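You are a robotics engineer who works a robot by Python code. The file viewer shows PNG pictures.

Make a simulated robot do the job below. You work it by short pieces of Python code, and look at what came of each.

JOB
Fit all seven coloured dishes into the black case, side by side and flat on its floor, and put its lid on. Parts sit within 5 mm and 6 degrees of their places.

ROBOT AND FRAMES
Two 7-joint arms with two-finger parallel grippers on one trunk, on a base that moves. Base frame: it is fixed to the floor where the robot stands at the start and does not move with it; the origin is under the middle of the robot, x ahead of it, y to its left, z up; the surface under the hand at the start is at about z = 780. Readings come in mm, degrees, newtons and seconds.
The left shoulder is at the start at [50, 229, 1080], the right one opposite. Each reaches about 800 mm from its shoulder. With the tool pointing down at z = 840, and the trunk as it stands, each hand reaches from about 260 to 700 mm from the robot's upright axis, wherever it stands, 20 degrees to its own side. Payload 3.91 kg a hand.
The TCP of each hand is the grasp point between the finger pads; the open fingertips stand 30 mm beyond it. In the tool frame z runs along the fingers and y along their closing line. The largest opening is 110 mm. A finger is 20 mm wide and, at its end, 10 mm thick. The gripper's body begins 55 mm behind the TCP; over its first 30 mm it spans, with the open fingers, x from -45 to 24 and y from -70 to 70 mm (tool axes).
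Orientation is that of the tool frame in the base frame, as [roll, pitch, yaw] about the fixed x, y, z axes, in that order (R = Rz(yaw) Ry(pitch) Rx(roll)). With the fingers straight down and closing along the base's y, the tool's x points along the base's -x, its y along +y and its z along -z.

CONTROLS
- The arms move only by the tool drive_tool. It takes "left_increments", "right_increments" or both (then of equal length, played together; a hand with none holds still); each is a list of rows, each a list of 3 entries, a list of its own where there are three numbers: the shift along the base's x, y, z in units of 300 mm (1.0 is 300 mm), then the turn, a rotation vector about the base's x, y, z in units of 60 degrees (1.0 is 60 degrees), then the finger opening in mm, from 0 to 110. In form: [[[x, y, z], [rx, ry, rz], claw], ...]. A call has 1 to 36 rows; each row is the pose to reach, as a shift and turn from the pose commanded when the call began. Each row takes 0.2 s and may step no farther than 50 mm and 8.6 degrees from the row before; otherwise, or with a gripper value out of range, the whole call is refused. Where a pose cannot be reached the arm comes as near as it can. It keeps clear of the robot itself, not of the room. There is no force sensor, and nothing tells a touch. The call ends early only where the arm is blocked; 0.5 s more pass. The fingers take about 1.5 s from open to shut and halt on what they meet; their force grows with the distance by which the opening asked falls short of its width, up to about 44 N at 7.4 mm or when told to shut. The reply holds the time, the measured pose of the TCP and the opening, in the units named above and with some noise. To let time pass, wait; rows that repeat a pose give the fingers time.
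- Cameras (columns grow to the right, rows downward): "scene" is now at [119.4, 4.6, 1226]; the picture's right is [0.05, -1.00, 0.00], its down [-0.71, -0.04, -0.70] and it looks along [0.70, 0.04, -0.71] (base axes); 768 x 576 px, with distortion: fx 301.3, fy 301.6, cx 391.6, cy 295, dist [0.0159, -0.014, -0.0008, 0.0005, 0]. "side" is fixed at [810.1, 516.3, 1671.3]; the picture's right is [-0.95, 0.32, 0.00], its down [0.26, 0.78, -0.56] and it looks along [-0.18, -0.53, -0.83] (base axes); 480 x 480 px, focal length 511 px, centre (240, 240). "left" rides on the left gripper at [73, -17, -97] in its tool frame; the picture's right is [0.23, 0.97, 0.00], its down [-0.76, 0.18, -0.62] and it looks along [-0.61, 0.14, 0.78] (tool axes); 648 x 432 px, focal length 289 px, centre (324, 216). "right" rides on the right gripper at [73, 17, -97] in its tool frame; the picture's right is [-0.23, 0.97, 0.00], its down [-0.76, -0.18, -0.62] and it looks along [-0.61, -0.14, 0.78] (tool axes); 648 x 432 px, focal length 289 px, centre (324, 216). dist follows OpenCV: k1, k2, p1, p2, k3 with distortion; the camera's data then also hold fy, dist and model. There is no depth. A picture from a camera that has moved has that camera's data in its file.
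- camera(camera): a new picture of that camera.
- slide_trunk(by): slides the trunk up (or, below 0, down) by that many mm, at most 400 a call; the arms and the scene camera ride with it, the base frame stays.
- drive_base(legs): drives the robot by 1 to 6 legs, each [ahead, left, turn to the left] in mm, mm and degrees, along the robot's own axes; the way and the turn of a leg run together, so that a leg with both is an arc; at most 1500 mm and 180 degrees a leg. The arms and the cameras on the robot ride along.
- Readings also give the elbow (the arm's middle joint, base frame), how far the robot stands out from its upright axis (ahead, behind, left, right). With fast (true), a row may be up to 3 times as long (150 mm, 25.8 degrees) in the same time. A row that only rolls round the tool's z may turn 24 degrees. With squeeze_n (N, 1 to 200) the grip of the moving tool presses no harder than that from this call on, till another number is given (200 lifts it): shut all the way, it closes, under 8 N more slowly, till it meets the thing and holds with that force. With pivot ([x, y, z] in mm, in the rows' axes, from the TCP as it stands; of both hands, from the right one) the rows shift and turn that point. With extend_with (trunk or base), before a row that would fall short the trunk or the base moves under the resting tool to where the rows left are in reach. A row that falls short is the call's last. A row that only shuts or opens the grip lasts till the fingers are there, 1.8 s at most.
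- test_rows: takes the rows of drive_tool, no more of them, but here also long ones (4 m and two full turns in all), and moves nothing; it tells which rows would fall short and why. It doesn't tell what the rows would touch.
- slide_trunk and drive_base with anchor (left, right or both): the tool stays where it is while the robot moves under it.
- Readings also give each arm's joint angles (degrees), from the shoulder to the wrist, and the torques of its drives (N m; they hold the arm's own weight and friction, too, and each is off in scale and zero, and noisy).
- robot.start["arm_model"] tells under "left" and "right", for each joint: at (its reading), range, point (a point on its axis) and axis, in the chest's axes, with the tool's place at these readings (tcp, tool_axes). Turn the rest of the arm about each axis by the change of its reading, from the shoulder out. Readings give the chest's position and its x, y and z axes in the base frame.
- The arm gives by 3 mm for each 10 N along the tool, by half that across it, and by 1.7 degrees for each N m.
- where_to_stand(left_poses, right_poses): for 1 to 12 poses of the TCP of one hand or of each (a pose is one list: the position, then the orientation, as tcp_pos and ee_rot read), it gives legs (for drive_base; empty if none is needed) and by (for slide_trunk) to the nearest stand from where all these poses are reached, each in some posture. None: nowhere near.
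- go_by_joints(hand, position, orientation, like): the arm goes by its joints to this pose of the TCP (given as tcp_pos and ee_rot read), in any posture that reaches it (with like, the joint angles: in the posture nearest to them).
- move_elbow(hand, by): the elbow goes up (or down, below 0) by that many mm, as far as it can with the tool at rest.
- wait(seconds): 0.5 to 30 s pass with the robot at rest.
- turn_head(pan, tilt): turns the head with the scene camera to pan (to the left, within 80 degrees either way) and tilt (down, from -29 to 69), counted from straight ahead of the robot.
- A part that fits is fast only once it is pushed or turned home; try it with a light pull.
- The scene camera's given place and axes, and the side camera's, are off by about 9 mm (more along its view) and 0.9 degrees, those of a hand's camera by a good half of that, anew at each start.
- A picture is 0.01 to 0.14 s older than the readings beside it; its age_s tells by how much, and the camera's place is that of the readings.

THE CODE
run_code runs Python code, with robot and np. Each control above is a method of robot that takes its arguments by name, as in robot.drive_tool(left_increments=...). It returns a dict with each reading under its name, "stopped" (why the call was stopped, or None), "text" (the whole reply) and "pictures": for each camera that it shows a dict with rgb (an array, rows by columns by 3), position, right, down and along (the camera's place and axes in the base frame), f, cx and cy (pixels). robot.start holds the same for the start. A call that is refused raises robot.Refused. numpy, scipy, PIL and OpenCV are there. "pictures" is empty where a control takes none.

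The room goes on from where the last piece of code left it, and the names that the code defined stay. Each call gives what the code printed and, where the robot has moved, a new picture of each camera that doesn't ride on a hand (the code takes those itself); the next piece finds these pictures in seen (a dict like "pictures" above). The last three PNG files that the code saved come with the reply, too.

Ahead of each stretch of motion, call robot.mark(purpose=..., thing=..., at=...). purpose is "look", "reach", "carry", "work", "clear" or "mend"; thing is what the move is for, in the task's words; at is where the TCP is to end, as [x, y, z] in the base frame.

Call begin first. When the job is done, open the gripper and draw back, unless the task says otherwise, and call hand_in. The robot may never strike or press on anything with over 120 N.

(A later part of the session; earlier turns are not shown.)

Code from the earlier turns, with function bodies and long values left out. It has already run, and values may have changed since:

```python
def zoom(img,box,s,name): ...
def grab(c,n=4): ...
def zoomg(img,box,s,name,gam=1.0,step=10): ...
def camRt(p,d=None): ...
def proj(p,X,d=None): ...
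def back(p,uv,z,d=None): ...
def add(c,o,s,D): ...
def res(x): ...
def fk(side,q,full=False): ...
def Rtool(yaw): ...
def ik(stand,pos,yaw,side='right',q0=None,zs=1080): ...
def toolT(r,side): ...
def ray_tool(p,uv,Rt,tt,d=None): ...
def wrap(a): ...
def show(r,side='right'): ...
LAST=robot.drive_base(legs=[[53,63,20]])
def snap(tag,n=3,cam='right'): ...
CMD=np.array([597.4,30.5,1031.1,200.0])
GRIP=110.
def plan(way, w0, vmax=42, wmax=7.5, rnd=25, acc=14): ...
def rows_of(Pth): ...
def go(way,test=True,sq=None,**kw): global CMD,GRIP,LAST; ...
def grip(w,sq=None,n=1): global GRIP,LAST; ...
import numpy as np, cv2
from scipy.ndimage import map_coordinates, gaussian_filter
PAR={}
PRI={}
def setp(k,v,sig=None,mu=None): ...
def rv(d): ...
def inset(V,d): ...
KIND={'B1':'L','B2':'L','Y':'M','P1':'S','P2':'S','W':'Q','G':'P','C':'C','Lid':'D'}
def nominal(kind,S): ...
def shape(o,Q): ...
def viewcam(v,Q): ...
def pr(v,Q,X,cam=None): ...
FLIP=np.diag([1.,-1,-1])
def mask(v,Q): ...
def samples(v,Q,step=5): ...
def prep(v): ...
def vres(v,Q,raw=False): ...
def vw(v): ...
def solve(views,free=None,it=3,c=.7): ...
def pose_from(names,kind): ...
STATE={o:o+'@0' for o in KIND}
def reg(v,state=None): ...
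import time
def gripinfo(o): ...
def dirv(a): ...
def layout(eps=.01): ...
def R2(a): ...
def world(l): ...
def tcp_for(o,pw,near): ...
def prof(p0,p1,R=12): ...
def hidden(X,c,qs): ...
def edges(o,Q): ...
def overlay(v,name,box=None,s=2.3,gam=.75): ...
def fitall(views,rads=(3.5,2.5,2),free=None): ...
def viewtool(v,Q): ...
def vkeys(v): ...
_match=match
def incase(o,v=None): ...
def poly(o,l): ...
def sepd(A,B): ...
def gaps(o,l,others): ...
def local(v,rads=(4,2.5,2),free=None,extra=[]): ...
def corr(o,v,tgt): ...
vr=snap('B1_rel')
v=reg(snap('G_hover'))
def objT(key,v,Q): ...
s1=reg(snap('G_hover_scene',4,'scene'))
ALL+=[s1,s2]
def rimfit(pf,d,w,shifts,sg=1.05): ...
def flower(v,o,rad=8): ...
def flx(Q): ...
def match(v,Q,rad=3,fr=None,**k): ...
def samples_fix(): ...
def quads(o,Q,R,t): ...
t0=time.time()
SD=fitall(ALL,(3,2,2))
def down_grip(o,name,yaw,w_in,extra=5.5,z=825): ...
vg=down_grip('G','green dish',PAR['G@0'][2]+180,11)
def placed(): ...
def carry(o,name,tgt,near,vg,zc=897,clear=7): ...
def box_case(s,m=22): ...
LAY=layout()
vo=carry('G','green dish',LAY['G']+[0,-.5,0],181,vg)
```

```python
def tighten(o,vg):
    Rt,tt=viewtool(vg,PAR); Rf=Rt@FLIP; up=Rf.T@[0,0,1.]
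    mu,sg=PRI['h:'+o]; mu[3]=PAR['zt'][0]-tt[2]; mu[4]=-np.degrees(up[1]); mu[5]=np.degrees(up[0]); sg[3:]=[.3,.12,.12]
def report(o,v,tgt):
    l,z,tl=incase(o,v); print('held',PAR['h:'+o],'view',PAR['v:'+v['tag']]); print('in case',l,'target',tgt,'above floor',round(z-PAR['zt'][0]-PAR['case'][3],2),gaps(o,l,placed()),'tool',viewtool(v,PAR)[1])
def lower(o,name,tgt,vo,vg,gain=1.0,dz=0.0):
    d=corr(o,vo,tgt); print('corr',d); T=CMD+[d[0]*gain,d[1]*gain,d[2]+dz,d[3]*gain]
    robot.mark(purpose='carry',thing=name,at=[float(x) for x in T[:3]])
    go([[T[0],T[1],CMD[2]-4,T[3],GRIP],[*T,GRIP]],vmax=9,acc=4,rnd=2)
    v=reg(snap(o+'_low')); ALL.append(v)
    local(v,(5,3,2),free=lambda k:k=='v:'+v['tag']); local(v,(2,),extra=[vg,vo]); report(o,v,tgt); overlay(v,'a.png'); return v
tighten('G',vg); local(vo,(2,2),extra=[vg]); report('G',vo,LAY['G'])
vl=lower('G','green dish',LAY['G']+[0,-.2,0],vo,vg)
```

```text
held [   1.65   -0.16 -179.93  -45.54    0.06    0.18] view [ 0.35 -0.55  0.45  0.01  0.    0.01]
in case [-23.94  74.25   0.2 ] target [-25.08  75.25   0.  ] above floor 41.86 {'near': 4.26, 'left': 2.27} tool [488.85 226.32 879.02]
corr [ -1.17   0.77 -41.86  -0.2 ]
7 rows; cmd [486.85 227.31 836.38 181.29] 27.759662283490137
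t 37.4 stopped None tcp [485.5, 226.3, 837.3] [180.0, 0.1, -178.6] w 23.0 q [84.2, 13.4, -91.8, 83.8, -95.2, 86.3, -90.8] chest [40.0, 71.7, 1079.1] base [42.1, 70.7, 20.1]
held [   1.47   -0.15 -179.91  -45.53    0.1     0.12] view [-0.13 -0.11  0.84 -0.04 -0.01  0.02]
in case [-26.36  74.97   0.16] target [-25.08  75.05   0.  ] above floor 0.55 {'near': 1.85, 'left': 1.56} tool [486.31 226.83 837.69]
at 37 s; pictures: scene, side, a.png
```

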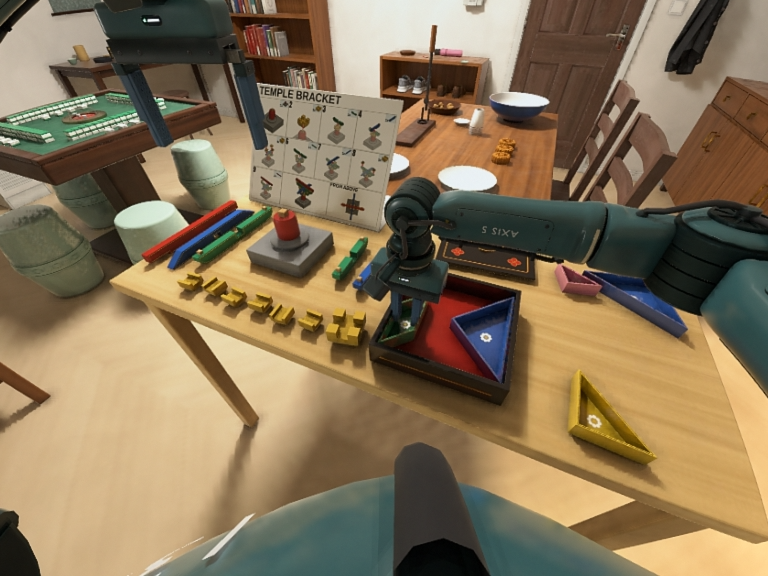

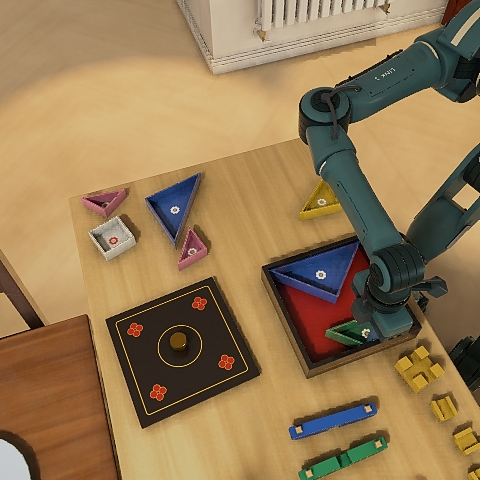

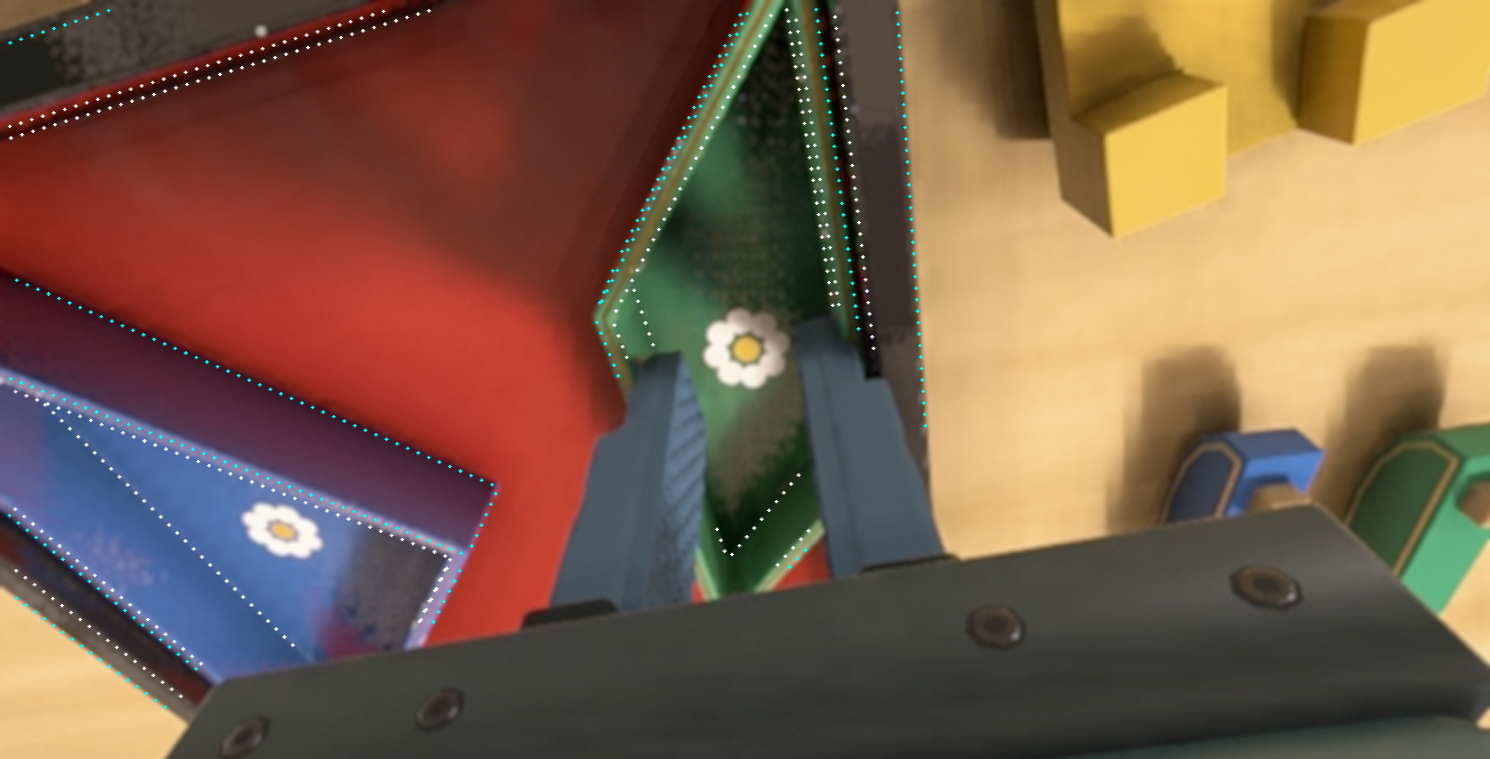

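```python
def nudge(o,name,d,tgt,views,tag):
    T=CMD+np.array(d)
    robot.mark(purpose='carry',thing=name,at=[float(x) for x in T[:3]])
    go([[*T,GRIP]],vmax=3,acc=3,rnd=0)
    v=reg(snap(o+tag)); ALL.append(v)
    local(v,(5,3,2),free=lambda k:k=='v:'+v['tag']); local(v,(2,),extra=views); report(o,v,tgt); overlay(v,'a.png'); return v
vn=nudge('G','green dish',[1.1,.2,-.4,0],LAY['G'],[vg,vo,vl],'_n1')
```

```text
2 rows; cmd [487.95 227.51 835.98 181.29] 27.759662283490137
t 38.0 stopped None tcp [485.6, 226.3, 837.3] [180.0, 0.1, -178.6] w 23.0 q [84.2, 13.4, -91.8, 83.7, -95.2, 86.3, -90.9] chest [39.8, 71.6, 1079.1] base [42.1, 70.7, 20.1]
held [   1.33   -0.1  -179.94  -45.44    0.13    0.09] view [ 0.28 -0.3   0.92  0.02  0.03  0.08]
in case [-25.81  74.77   0.19] target [-25.08  75.25   0.  ] above floor 0.72 {'near': 2.39, 'left': 1.75} tool [486.77 226.64 837.76]
at 38 s; pictures: scene, side, a.png
```

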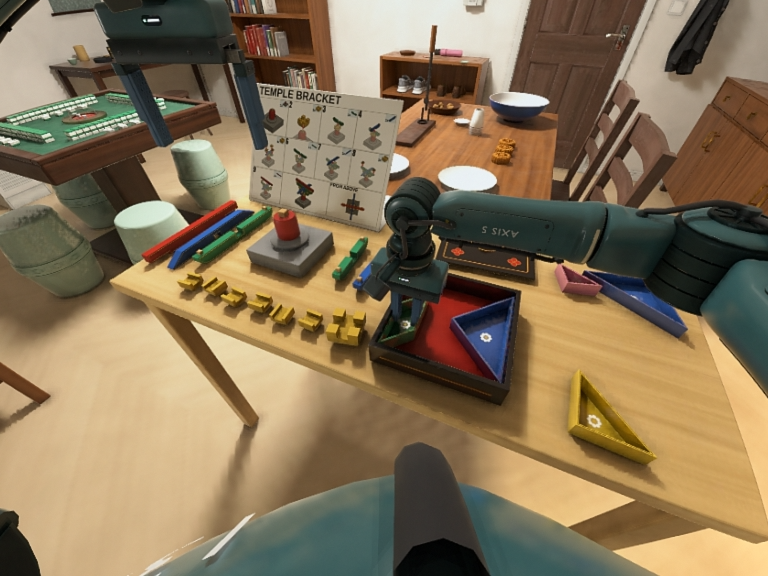

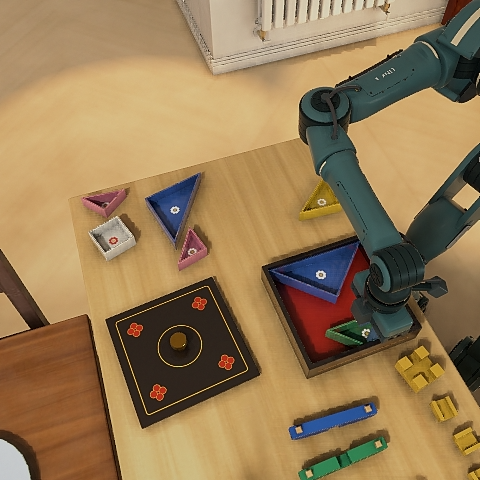

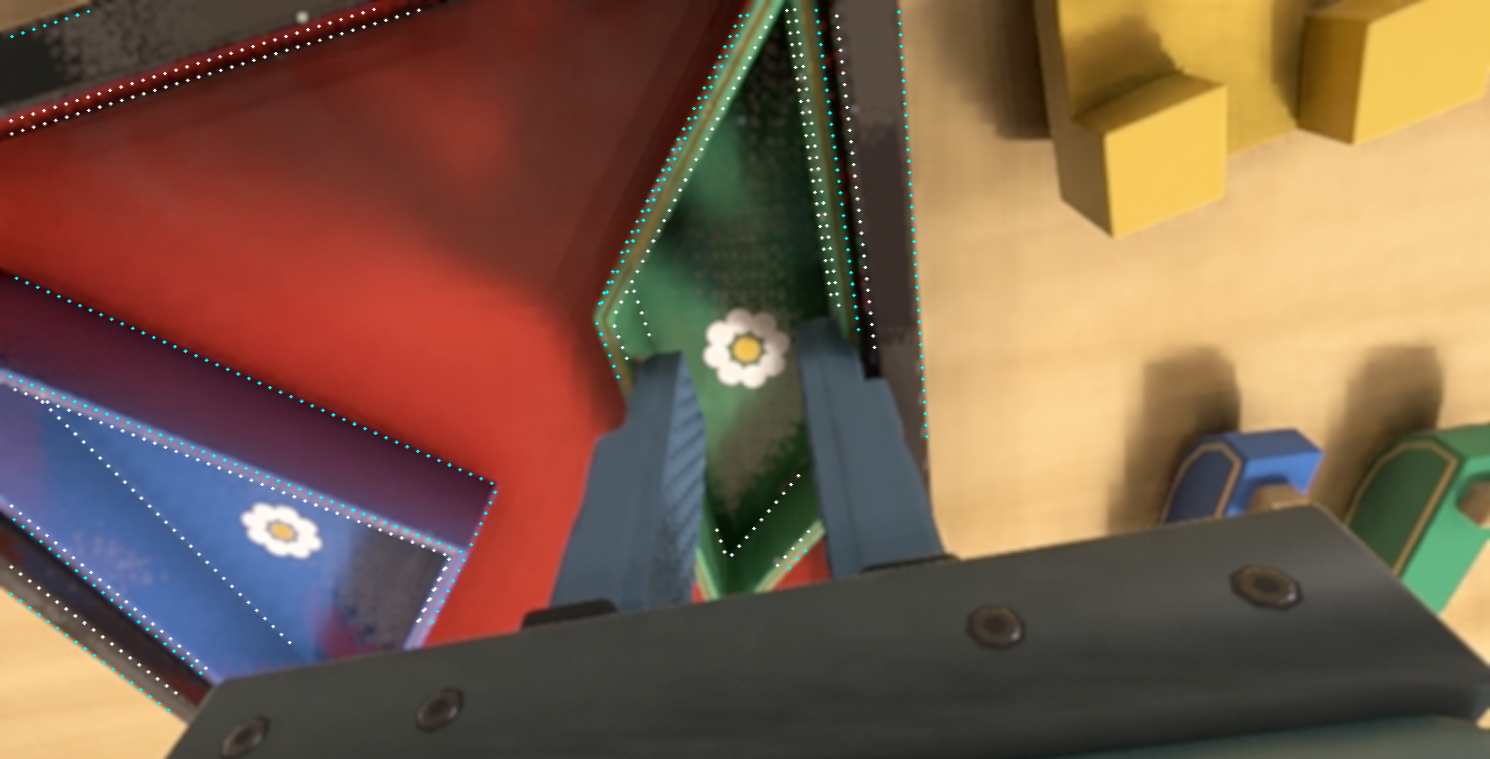

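```python
vx=snap('G_chk')
def shiftbetween(a,b,box):
    x0,y0,x1,y1=box; A=a['rgb'][y0:y1,x0:x1].astype(np.float32).mean(2); B=b['rgb'][y0:y1,x0:x1].astype(np.float32).mean(2)
    return np.round(cv2.phaseCorrelate(A,B,cv2.createHanningWindow(A.shape[::-1],cv2.CV_32F))[0],2)
print(shiftbetween(vl,vn,(440,10,600,120)),shiftbetween(vl,vx,(440,10,600,120)),vx['position'],vn['position'],vl['position'])
def caserim(v,Q,rad):
    ims=prep(v); out=[]; R_=max(rad,4)
    for e in samples(v,Q):
        if e['o']!='C' or e['nm'] not in('ot','it'): continue
        sep=e['sep']
        if np.median(np.abs(sep))<6: continue
        n=e['n']*-np.sign(sep)[:,None]; uv=e['uv']; tg=np.c_[n[:,1],-n[:,0]]   # n points away from the rim
        d=np.arange(-R_-1,R_+1.01,.25); ss=[];mm=[];nn=[];oo=[]
        for g in np.array_split(np.arange(len(uv)),max(1,len(uv)//3)):
            Pn=np.concatenate([uv[g][:,None,:]+k*tg[g][:,None,:]+d[None,:,None]*n[g][:,None,:]-.5 for k in (-1.6,0,1.6)])
            pf=np.stack([map_coordinates(im,[Pn[...,1],Pn[...,0]],order=1,mode='nearest').mean(0) for im in ims],-1)
            gr=gaussian_filter(np.linalg.norm(pf[4:]-pf[:-4],axis=-1),1.); dd=d[2:-2]
            pk=[k for k in range(1,len(gr)-1) if gr[k]>gr[k-1] and gr[k]>=gr[k+1] and gr[k]>max(3.5,.35*gr.max()) and dd[k]>-np.abs(sep[g]).mean()/2]
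            if not pk: continue
            k=pk[0]; a,b,c=gr[k-1:k+2]; off=dd[k]+.25*.5*(a-c)/(a-2*b+c-1e-9); j=g[len(g)//2]
            ss.append(e['s'][j]);mm.append(uv[j]+off*n[j]);nn.append(n[j]);oo.append(off)
        if ss: out.append(dict(o='C',j=e['j'],nm=e['nm'],i=e['i'],front=e['front'],s=np.array(ss),m=np.array(mm),n=np.array(nn),w=np.ones(len(ss))*1.1/np.sqrt(max(1,len(ss)/5)),off=np.array(oo)))
    return out
_match2=match
def match(v,Q,rad=3,**k):
    M=_match2(v,Q,rad,**k)
    if v['name']=='right':
        Cm=caserim(v,Q,rad); js={e['j'] for e in Cm}
        v['M']=[e for e in M if not(e['o']=='C' and e['j'] in js)]+Cm
    return v['M']
for x in (vl,vn):
    local(x,(5,3,2),free=lambda k:k=='v:'+x['tag']); report('G',x,LAY['G'])
    for e in x['M']: print('   ',e['o'],e['nm'],e['i'],e['off'].round(1)[:12])
overlay(vn,'a.png',(0,0,260,290),4.2)
```

```text
[-0.13  0.12] [-0.13  0.16] [412.8 243.5 935.6] [412.8 243.5 935.6] [412.8 243.5 935.6]
held [   1.33   -0.1  -179.94  -45.44    0.13    0.09] view [ 1.02 -0.36  0.97  0.01  0.02  0.07]
in case [-25.11  74.69   0.17] target [-25.08  75.25   0.  ] above floor 0.78 {'near': 3.1, 'left': 1.84} tool [487.46 226.58 837.82]
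    B1 ot 1 [ 0.3  0.4  0.3  0.3  0.2  0.2  0.1 -0.   0.1  0.1 -0.   0.3]
    B1 ob 0 [0.4 0.4 0.3 0.7 1.1 0.7 0.6 0.5 0.8 0.5 0.5 0.5]
    B1 rc 0 [0.4 0.4 0.4 0.4 0.4 0.5 0.4 0.5 0.6 0.6 0.7 0.5]
    B1 rc 2 [1.7 0.8]
    B1 ov 0 [0.4 0.  0.3 0.1 0.2 0. ]
    B2 ob 1 [-0.  -0.  -0.  -0.1 -0.  -0.1]
    G ob 2 [-0.8 -0.6  0.3  0.1  0.4  0.2  0.1  0.2 -0.  -0.1 -0.3 -0.7]
    G rc 0 [0.3]
    G rc 2 [-0.8 -0.7 -0.7 -0.6 -0.5 -0.6  0.  -0.1  0. ]
    G rc 3 [0.9]
    G ov 3 [-0.7 -0.7 -0.3 -0.1]
    C ot 1 [ 0.2  0.1  0.1  0.  -0.1 -0.1 -0.  -0.   0.   0.  -0.1  0.1]
    C ot 2 [ 0.8 -2.8]
    C ot 3 [0.2 0.2 0.1 0.1 0.1]
    C it 1 [-1.8  2.5  2.7  2.4  2.3  2.1  2.5 -2.6 -3.6  2.3]
    C it 2 [ 0.  -0.  -1.  -0.1  0.1 -0.1  0.3 -3.7  0.4 -4.3]
    C it 3 [-2.8 -2.9  1.  -2.6 -2.7 -2.8]
held [   1.33   -0.1  -179.94  -45.44    0.13    0.09] view [ 1.07 -0.34  0.9   0.04  0.05  0.06]
in case [-25.04  74.72   0.18] target [-25.08  75.25   0.  ] above floor 0.7 {'near': 3.17, 'left': 1.81} tool [487.56 226.6  837.75]
    B1 ot 1 [ 0.5  0.3  0.3 -0.2  0.1  0.1 -0.  -0.   0.2  0.1  0.1  0.3]
    B1 ob 0 [0.2 0.3 0.4 0.5 0.4 0.5 0.7 0.4 0.5 0.6 0.5 0.5]
    B1 rc 0 [0.3 0.3 0.3 0.3 0.3 0.3 0.4 0.5 0.5 0.3 0.5 0.4]
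    B1 rc 2 [1.1 1. ]
    B1 ov 0 [ 0.3  0.3  0.2  0.   0.1 -0. ]
    B2 ob 1 [-0.1 -0.  -0.2 -0.2 -0.2 -0.1]
    G ob 2 [-0.4  0.2  0.3  0.2  0.   0.1  0.2 -0.1 -0.3 -0.7 -0.7 -0.9]
    G rc 0 [0.3]
    G rc 2 [-0.8 -0.6 -0.7 -0.6 -0.4 -0.5 -0.5  0.1 -0.   0.1]
    G rc 3 [0.8]
    G ov 3 [-0.9 -0.5 -0.2  0.2]
    C ot 1 [ 0.1  0.1 -0.  -0.1 -0.1 -0.1 -0.1 -0.   0.   0.1 -0.1  0.1]
    C ot 2 [-0.   0.1]
    C ot 3 [0.2 0.1 0.1 0.1 0.2 0.2]
    C it 1 [-1.6  2.5  2.7  2.3  2.3  2.   2.6 -3.1 -4.   2.7]
    C it 2 [-0.6 -0.9  0.3  0.5  0.3  0.5  0.4 -3.4 -3.9 -3.7]
    C it 3 [-2.9 -2.7  1.1 -2.5 -2.5 -2.8]
at 38 s; pictures: a.png
```

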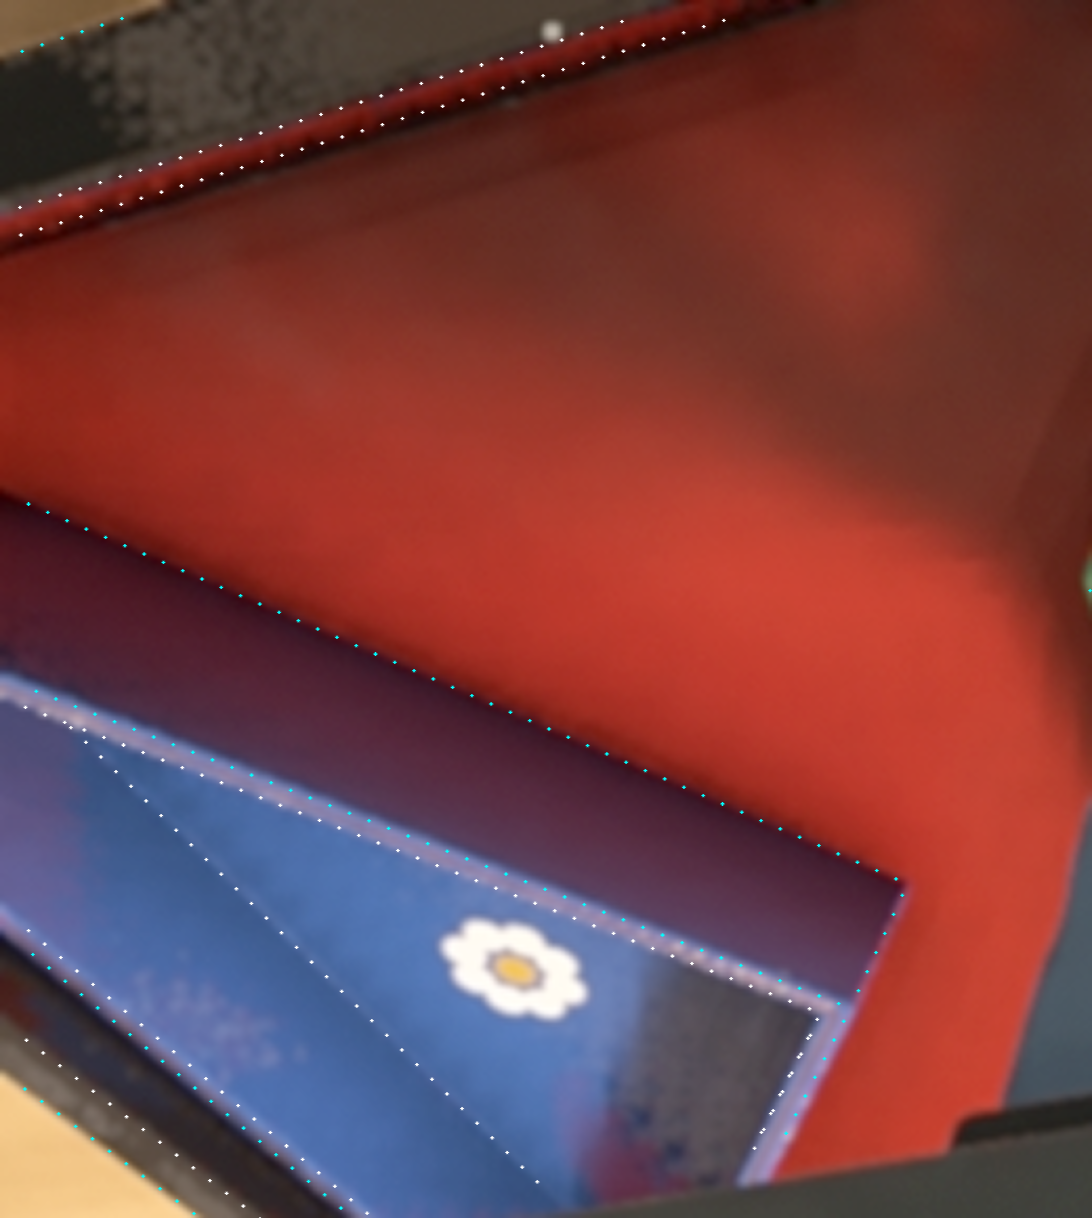

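```python
for x in ALL:
    if x['name']=='right' and x.get('cmd') is not None:
        t=viewtool(x,PAR)[1]; print(x['tag'].ljust(9),'fit-tcp',t-x['t'],'fit-cam',t-(x['position']-x['Rm']@PAR['_Xt']),'fit-cmd',t-x['cmd'][:3])
def release(o,name,vlast,dw=9):
    l=incase(o,vlast)[0]
    robot.mark(purpose='clear',thing=name,at=[float(CMD[0]),float(CMD[1]),885.])
    grip(max(0,LAST['right_gripper_width']-dw))
    setp('i:'+o,world(l),[.7,.7,.6]); STATE[o]='i:'+o
    vr=reg(snap(o+'_rel')); ALL.append(vr); return vr
def hover(o,name,yaw,w_in,zc=895,zh=852):
    p=PAR[STATE[o]]; c,w=gripinfo(o); g=p[:2]+c*dirv(p[2]); u=(g-CMD[:2])/np.linalg.norm(g-CMD[:2]); dy=yaw-CMD[3]
    robot.mark(purpose='reach',thing=name,at=[float(g[0]),float(g[1]),825.])
    ok=go([[CMD[0],CMD[1],868,CMD[3],GRIP],[*(CMD[:2]+u*35),zc,CMD[3]+.08*dy,GRIP],[*(g-u*20),zc-4,yaw-.04*dy,w_in],[*g,zh,yaw,w_in]],rnd=14,acc=12)
    v=reg(snap(o+'_hover')); ALL.append(v)
    s=reg(snap(o+'_hover_scene',3,'scene'))
    old=PAR[STATE[o]].copy(); local(v,(5,3,2),free=lambda k:k=='v:'+v['tag'] or k==STATE[o]); print(o,old,'->',PAR[STATE[o]],PAR['v:'+v['tag']])
    overlay(v,'b.png'); return v,s
vr=release('G','green dish',vn)
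vh,sh=hover('Y','yellow dish',PAR['Y@0'][2]+90,21)
local(vr,(4,2.5,2),free=lambda k:k in('v:G_rel','i:G'),extra=[]); print('G',incase('G')[0],gaps('G',incase('G')[0],{}))
overlay(vr,'a.png'); local(sh,(3,2),free=lambda k:k=='v:'+sh['tag']); overlay(sh,'c.png',box_case(sh),5)
```

```text
A_high    fit-tcp [ 0.18 -0.13  0.42] fit-cam [-0.57  0.38 -0.02] fit-cmd [ 0.38 -0.23  0.32]
B1_hover  fit-tcp [-0.57  0.63 -0.15] fit-cam [ 0.34 -0.11 -0.12] fit-cmd [ 0.23 -0.67 -0.25]
B1_in     fit-tcp [-0.9  -0.98 -0.76] fit-cam [ 0.65  0.06 -0.43] fit-cmd [ 0.5  -0.29 -0.06]
B1_lift   fit-tcp [-0.38 -0.26 -0.04] fit-cam [0.75 0.78 1.27] fit-cmd [-0.78 -1.27 -0.64]
B1_over   fit-tcp [ 1.22 -0.75 -0.14] fit-cam [-0.43  0.19  1.11] fit-cmd [0.27 1.06 0.36]
B1_low    fit-tcp [-0.42 -0.08 -0.49] fit-cam [-0.46  0.23  0.57] fit-cmd [0.14 0.2  0.6 ]
B1_rel    fit-tcp [ 0.11  0.69 -0.87] fit-cam [-0.26 -0.25  0.82] fit-cmd [ 0.32 -0.24 -0.78]
G_hover   fit-tcp [ 0.72 -0.32 -1.02] fit-cam [-0.81  0.26  0.83] fit-cmd [1.23 0.68 0.08]
G_grip    fit-tcp [-0.44  0.37 -0.69] fit-cam [-0.4   0.59  0.95] fit-cmd [0.64 0.35 0.21]
G_over    fit-tcp [ 0.45 -0.48  0.72] fit-cam [ 0.24 -0.63  0.19] fit-cmd [ 0.84 -0.23  0.77]
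G_low     fit-tcp [1.96 0.28 0.52] fit-cam [ 0.08 -1.    1.42] fit-cmd [ 0.62 -0.73  1.44]
G_n1      fit-tcp [1.96 0.3  0.45] fit-cam [ 0.18 -0.98  1.35] fit-cmd [-0.39 -0.91  1.77]
t 38.6 stopped None tcp [487.6, 226.7, 835.8] [180.0, 0.0, -178.6] w 12.8 q [84.1, 13.3, -91.8, 83.4, -95.3, 86.2, -91.0] chest [40.0, 71.8, 1079.1] base [42.2, 70.7, 20.1]
13 rows; cmd [431.   -82.75 852.   221.38] 21.0
t 41.7 stopped None tcp [431.5, -83.3, 852.3] [179.9, 0.2, -138.5] w 20.1 q [81.0, 75.8, -89.0, 135.0, -97.1, 85.9, -142.1] chest [40.0, 71.8, 1079.1] base [42.1, 70.7, 20.1]
Y [434.9  -87.17 131.38] -> [435.46 -87.35 131.55] [-0.15  0.21  0.3   0.02 -0.04 -0.04]
G [-24.06  73.65  -0.11] {'near': 4.27, 'left': 2.81}
at 42 s; pictures: scene, side, b.png, a.png, c.png
```

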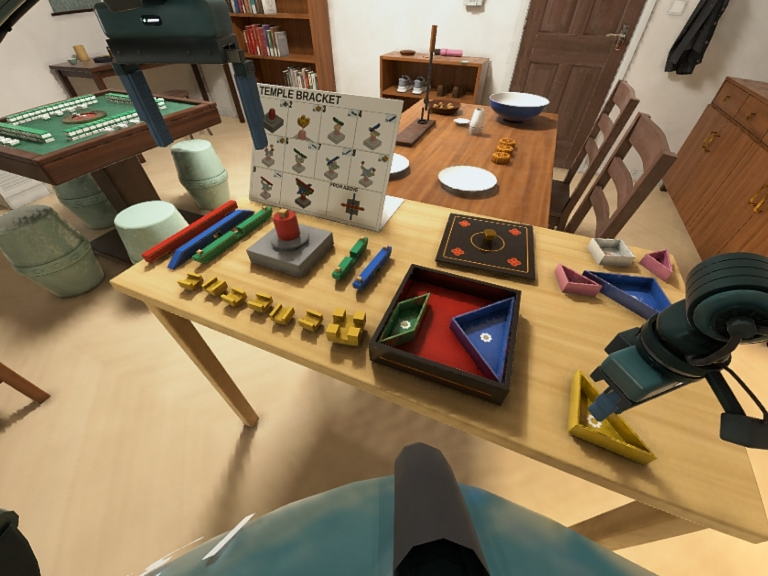

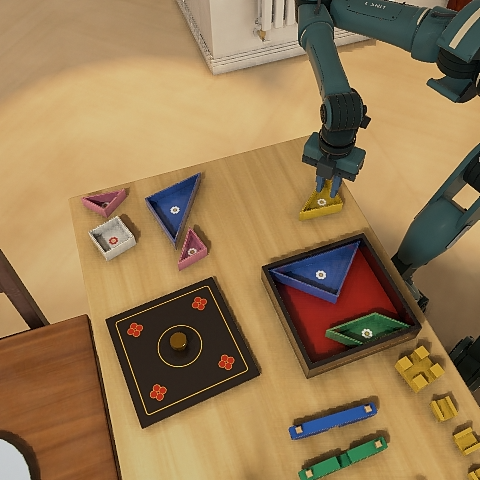

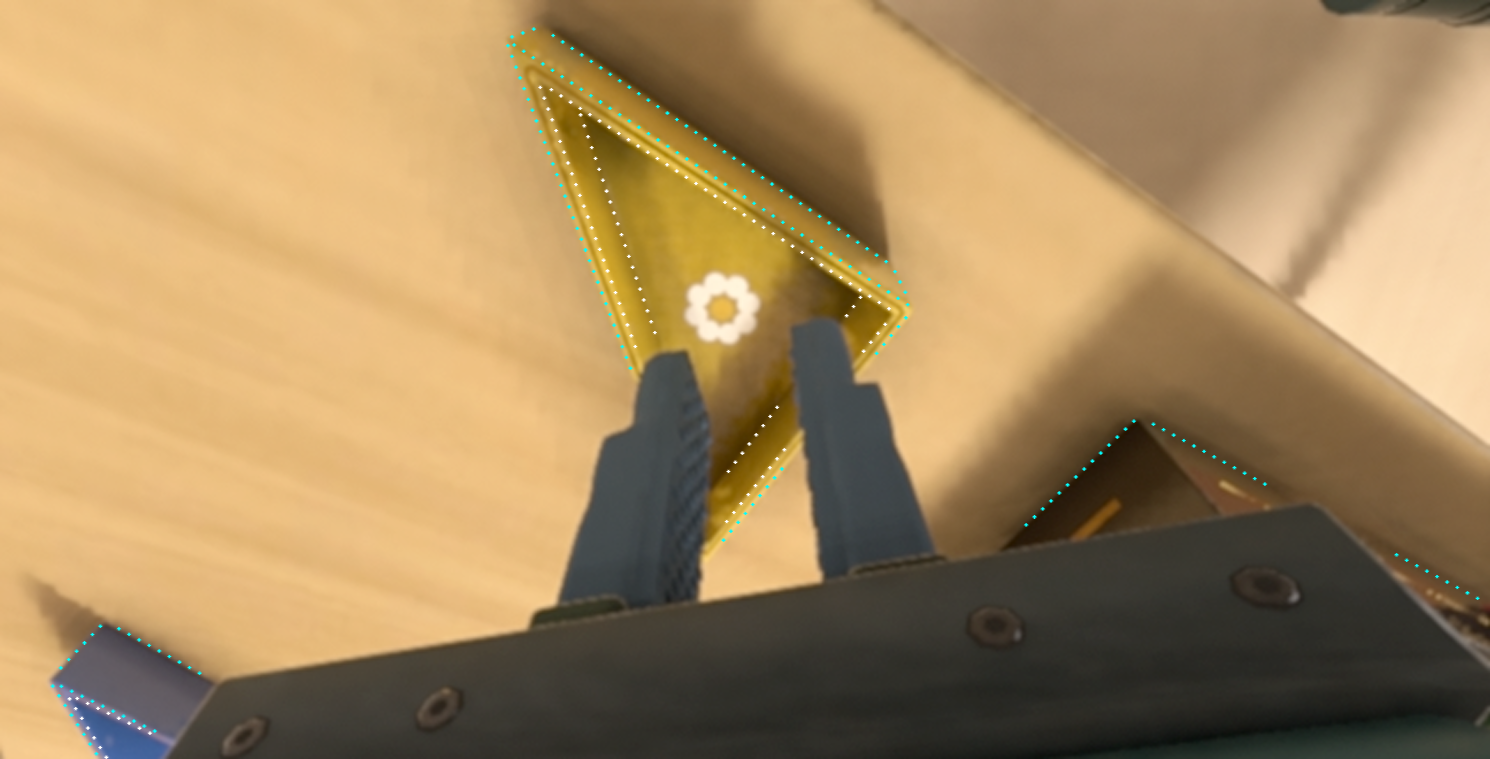

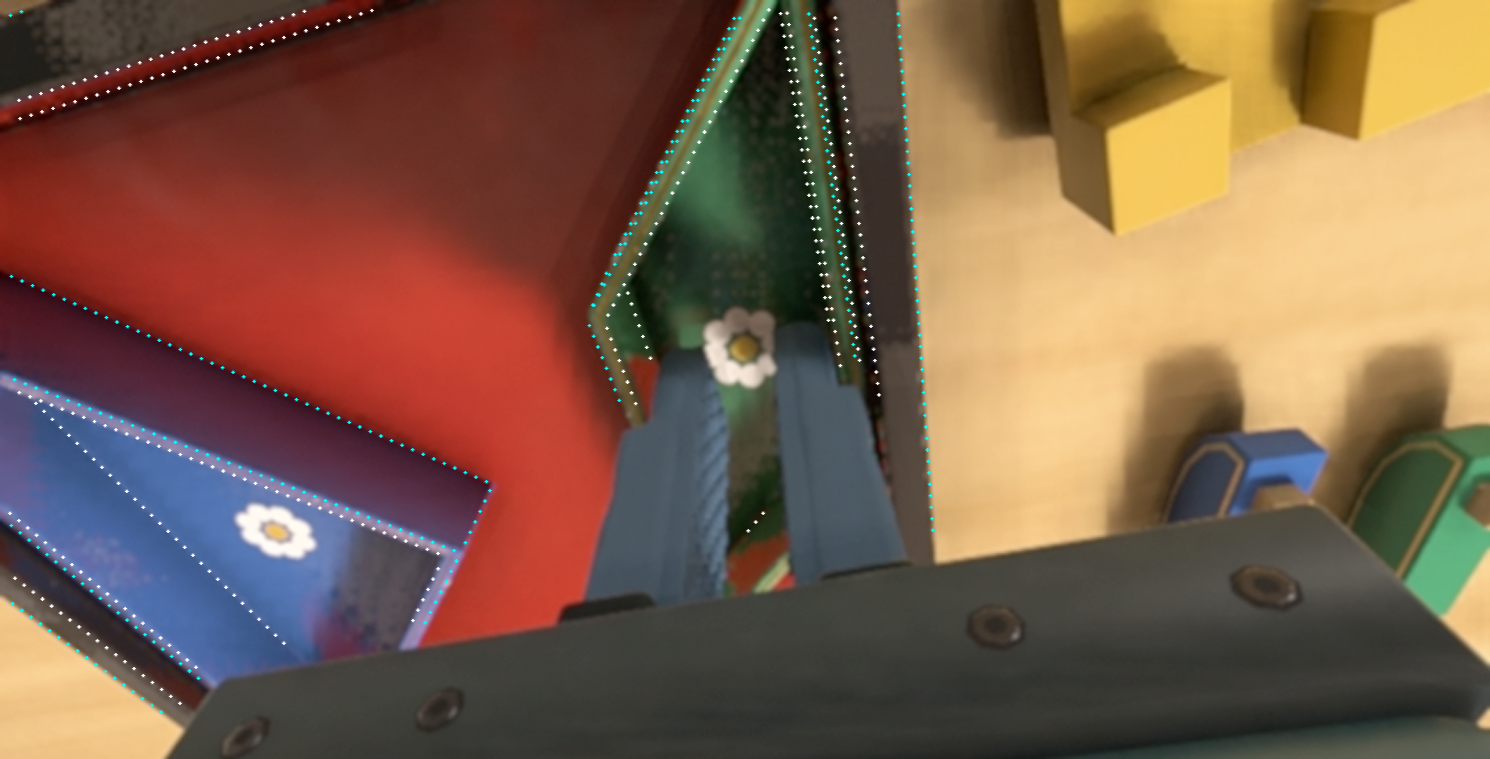

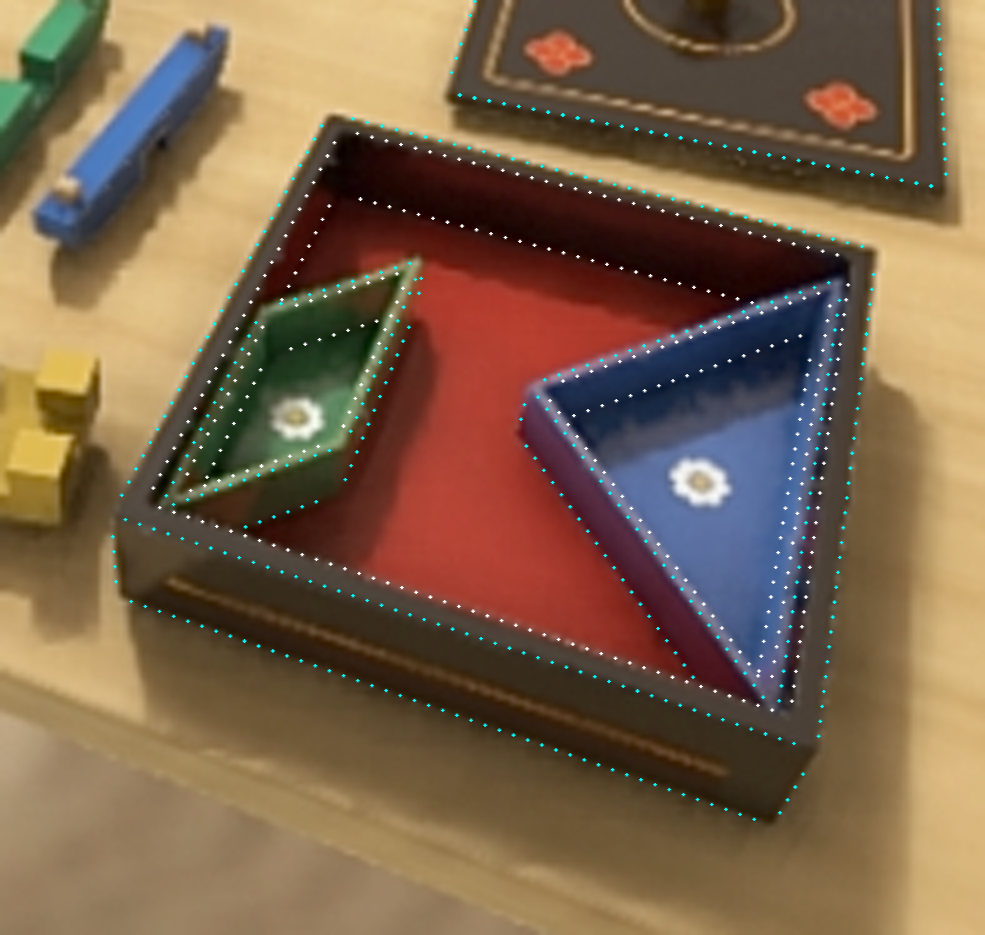

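```python
vg=down_grip('Y','yellow dish',PAR['Y@0'][2]+90,21)
tighten('Y',vg); local(vg,(2,2)); print(PAR['h:Y'])
for e in vg['M']: print('   ',e['o'],e['nm'],e['i'],e['off'].round(1)[:12])
overlay(vg,'a.png')
```

```text
4 rows; cmd [431.56 -82.95 825.   221.55] 21.0
t 42.8 stopped None tcp [431.4, -83.7, 824.4] [179.9, 0.1, -138.5] w 20.1 q [77.3, 75.3, -91.2, 133.7, -101.7, 82.4, -142.3] chest [40.0, 71.8, 1079.1] base [42.1, 70.7, 20.1]
t 48.0 stopped None tcp [431.4, -83.7, 824.4] [179.9, 0.2, -138.4] w 33.2 q [77.3, 75.2, -91.2, 133.7, -101.7, 82.4, -142.2] chest [40.0, 71.8, 1079.1] base [42.1, 70.7, 20.1]
contact expected 30.69551875320022
before [ -0.61   5.43 -90.05 -44.89   0.     0.  ]
held [  1.5    6.36 -90.03 -44.71  -0.1   -0.4 ] [ 0.01  0.09  0.39 -0.   -0.02 -0.01]
[  1.41   6.44 -89.95 -44.94   0.01  -0.21]
    B2 ot 2 [-0.1  0.1  0.2 -0.1 -0.   0.   0.1  0.2]
    B2 ob 1 [ 0.  -0.   0.2  0.1  0.2  0.1  0.3  0.1  0.1  0.2]
    B2 ov 2 [ 0.1  0.1  0.   0.  -0.1]
    Y ob 0 [-2.2  0.1  0.4  0.4  0.5  0.4  0.4  0.6  0.6  0.5  0.4  0.5]
    Y rc 0 [-0.3 -0.2 -0.2 -0.2 -0.3 -0.2 -0.3 -0.3 -0.4 -0.4 -0.3]
    Y rc 1 [ 0.1  0.  -0.2 -0.  -0.1 -0.3 -0.2 -0.4]
    Y rc 2 [0.2 0.2 0.2]
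    Y ov 0 [-0.1 -0.1  0.2  0.1  0.7]
    Y ov 1 [0.2 0.5 0.2 0.6]
    P2 ot 1 [-0.1  0.1]
    P2 ov 1 [ 0.2 -0.2 -0.5 -0.1 -0.3  0.3]
    C ob 2 [-0.5 -0.8 -1.1  1.3  1.5  1.4]
    C ob 3 [-0.   0.1 -0.   0.1  0.3]
at 48 s; pictures: scene, side, a.png
```

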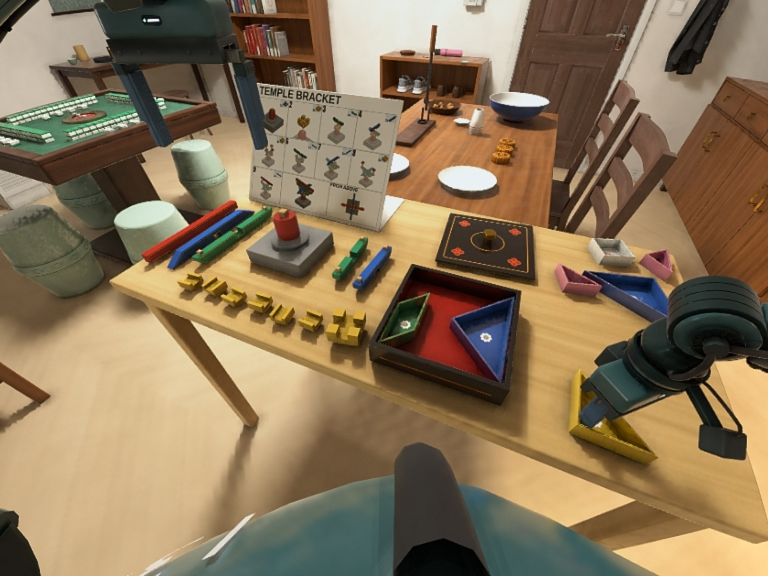

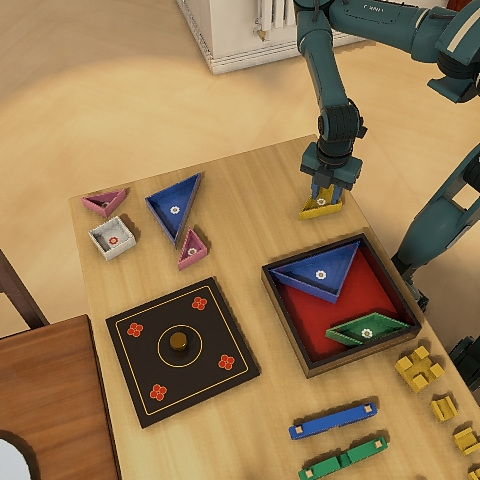

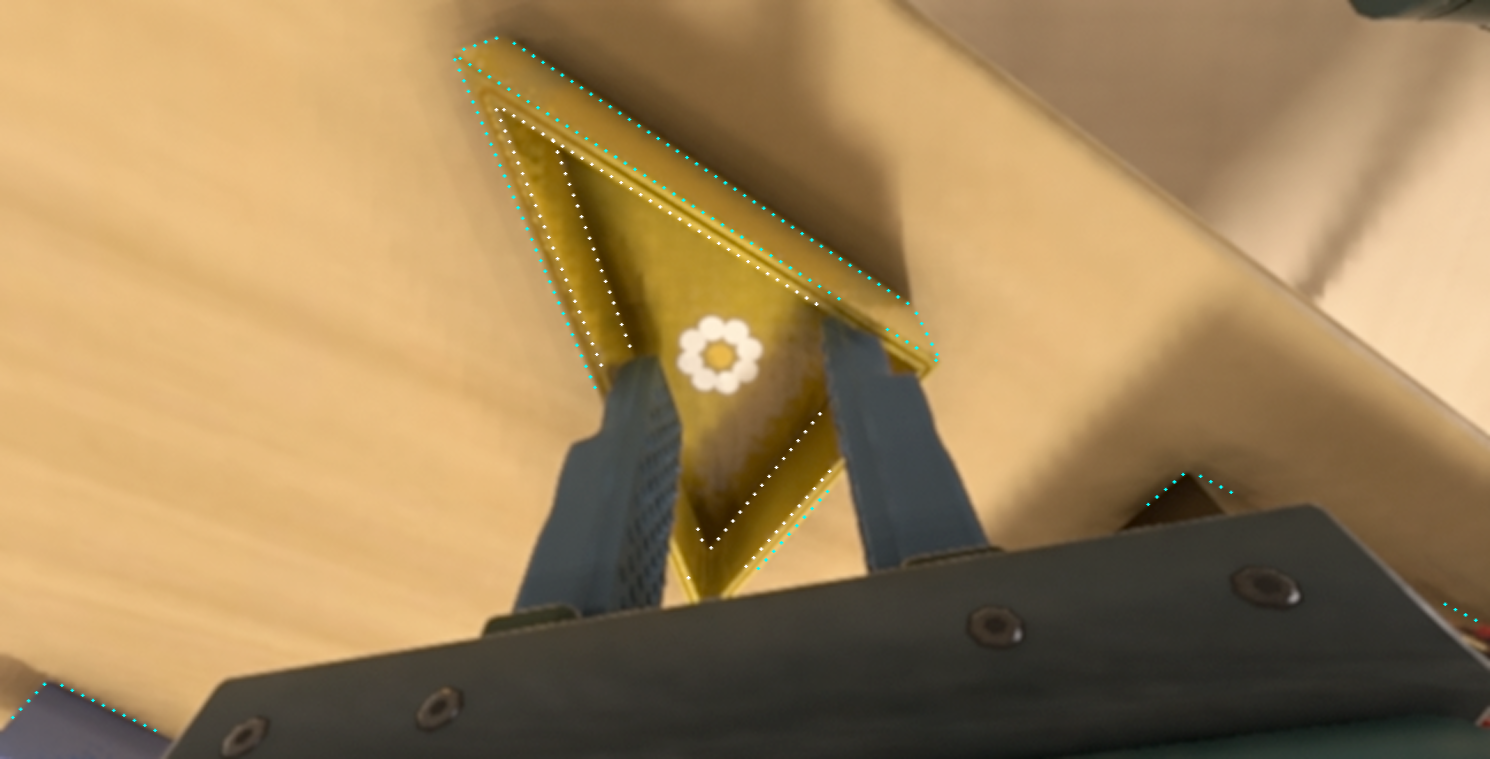

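```python
vo=carry('Y','yellow dish',LAY['Y']+[-.3,-.3,0],136,vg)
```

```text
18 rows; cmd [583.45 224.56 878.25 136.35] 38.69551875320022
t 52.6 stopped None tcp [585.0, 222.9, 878.0] [-179.9, -0.3, 136.5] w 33.5 q [88.1, 9.8, -88.9, 60.6, -91.8, 89.8, -65.6] chest [40.1, 71.8, 1078.9] base [42.1, 70.7, 20.1]
held [  1.42   6.46 -89.98 -44.84  -0.03  -0.26] view [ 0.39 -0.21  0.12  0.   -0.08 -0.04]
in case [68.24 65.01 45.03] target [66.59 66.59 45.  ] z 833.0220191998972 tilt 0.49217133747951936 {'far': 0.06, 'left': 3.29, 'G': 2.5} tool [585.3  222.92 877.85]
at 53 s; pictures: scene, side, a.png, b.png
```

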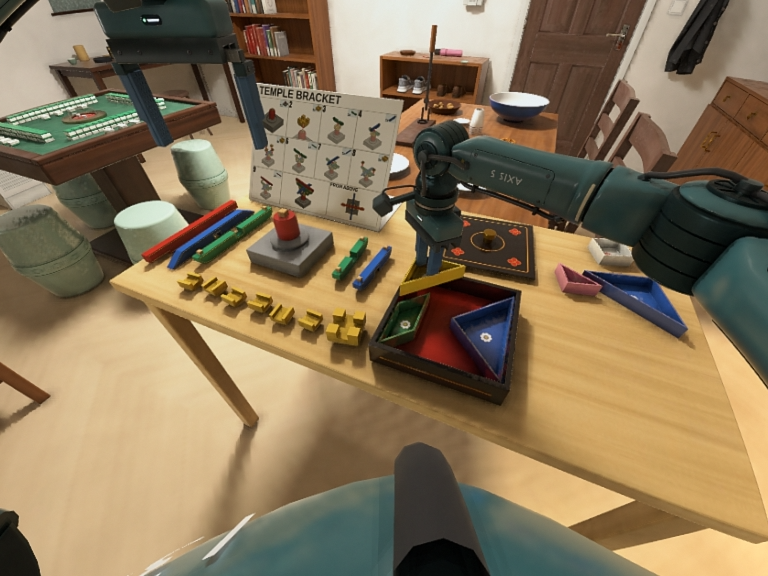

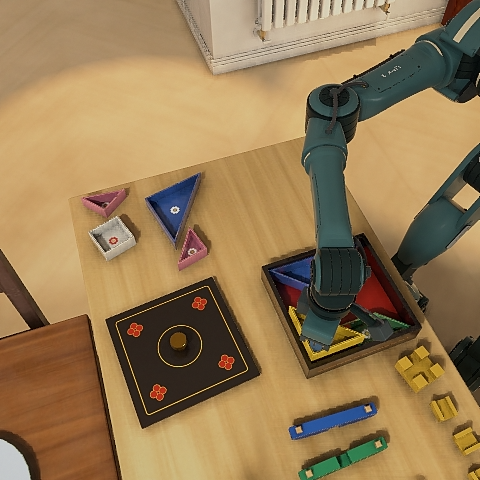

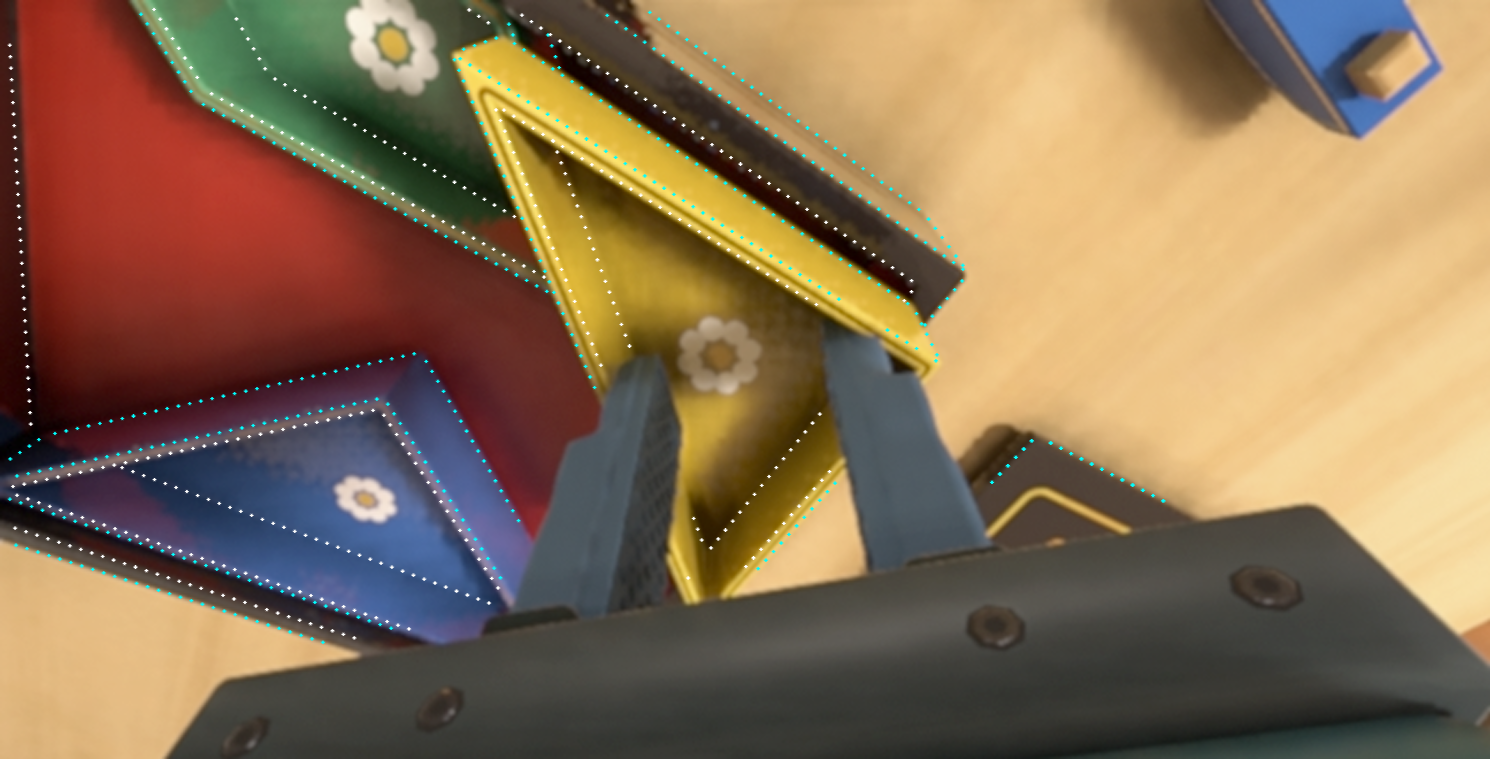

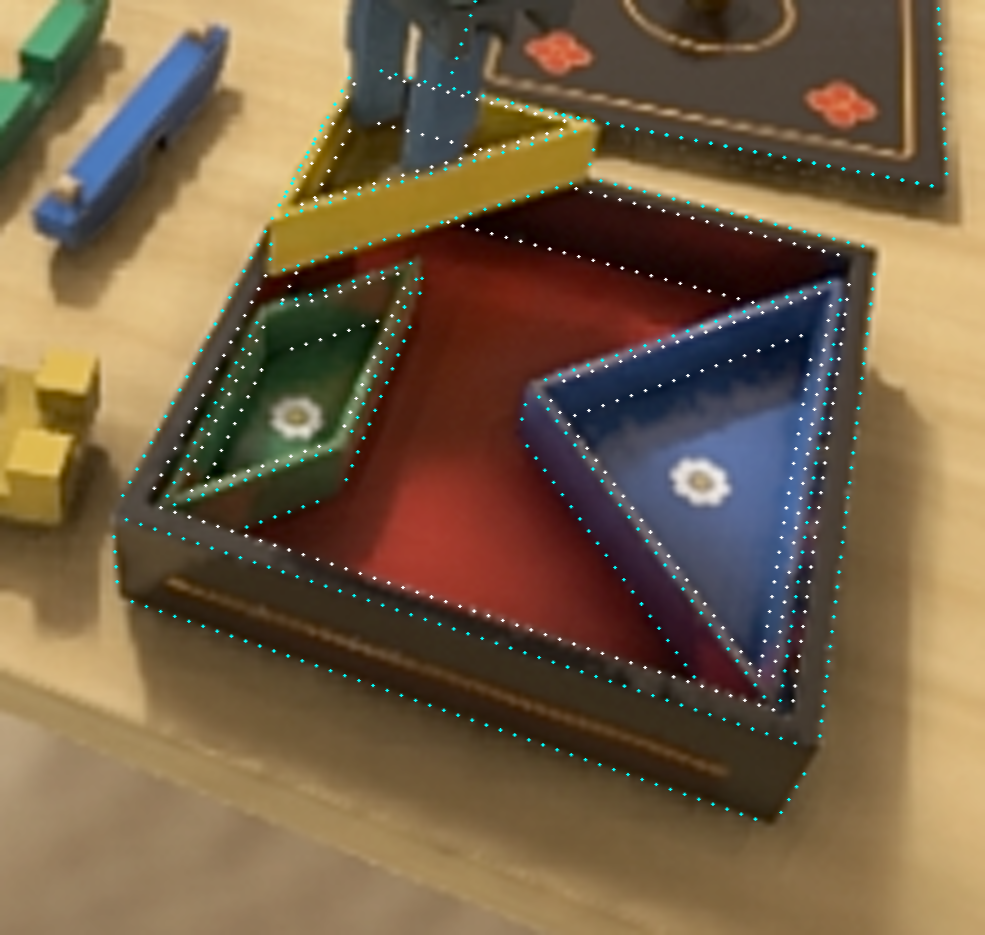

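```python
sh['block']=[[[585,250],[768,250],[768,450],[585,430]]]; ALL.append(sh)
SD=fitall([vo,vr,sh,vg],(3,2,2),lambda k:k.startswith('v:') or k in('i:G',))
print('G',incase('G')[0],SD['i:G'],gaps('G',incase('G')[0],{}))
for x in (vo,vr):
    for e in x['M']:
        if e['o']=='G': print('   ',x['tag'],e['o'],e['nm'],e['i'],e['off'].round(1)[:12])
    print([(p[0],) for p in x['pts']],vres(x,PAR)[-2*len(x['pts']):] if x['pts'] else '')
report('Y',vo,LAY['Y'])
```

```text
G [-24.38  74.01   0.03] [0.15 0.1  0.19] {'near': 3.89, 'left': 2.58}
    Y_over G ob 0 [1.2 0.4 0.7]
    Y_over G rc 2 [0.2 0.2 0.2]
    Y_over G rc 3 [-0.2 -0.2 -0.2 -0.2 -0.2 -0.2  0.1  0.2  0.2  0.4]
[('B1',), ('Y',), ('G',)] [ 0.25  0.25  0.4  -0.15 -0.49  0.17]
    G_rel G ob 2 [-2.1 -1.7 -2.2 -2.4 -1.  -1.  -1.2 -0.6  0.3  0.2  0.6  0.1]
    G_rel G rc 1 [-0.7 -1.1 -1.5 -1.4 -1.1 -1.5 -1.5 -1.  -0.6 -1.4]
    G_rel G rc 2 [-0.8 -0.7 -0.7 -0.6 -0.3 -0.4 -0.7 -0.7 -0.7  0.3]
    G_rel G rc 3 [-0.1 -0. ]
    G_rel G ov 3 [-0.1  0.1  0.3  0.5]
[('B1',)] [-0.04  0.26]
held [  1.42   6.46 -89.98 -44.84  -0.03  -0.26] view [ 0.38 -0.12  0.09 -0.02 -0.08 -0.05]
in case [68.23 65.09 45.02] target [66.89 66.89 45.  ] above floor 41.39 {'far': 0.07, 'left': 3.22, 'G': 2.51} tool [585.29 223.02 877.83]
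at 53 s; pictures: none, as the robot has not moved
```

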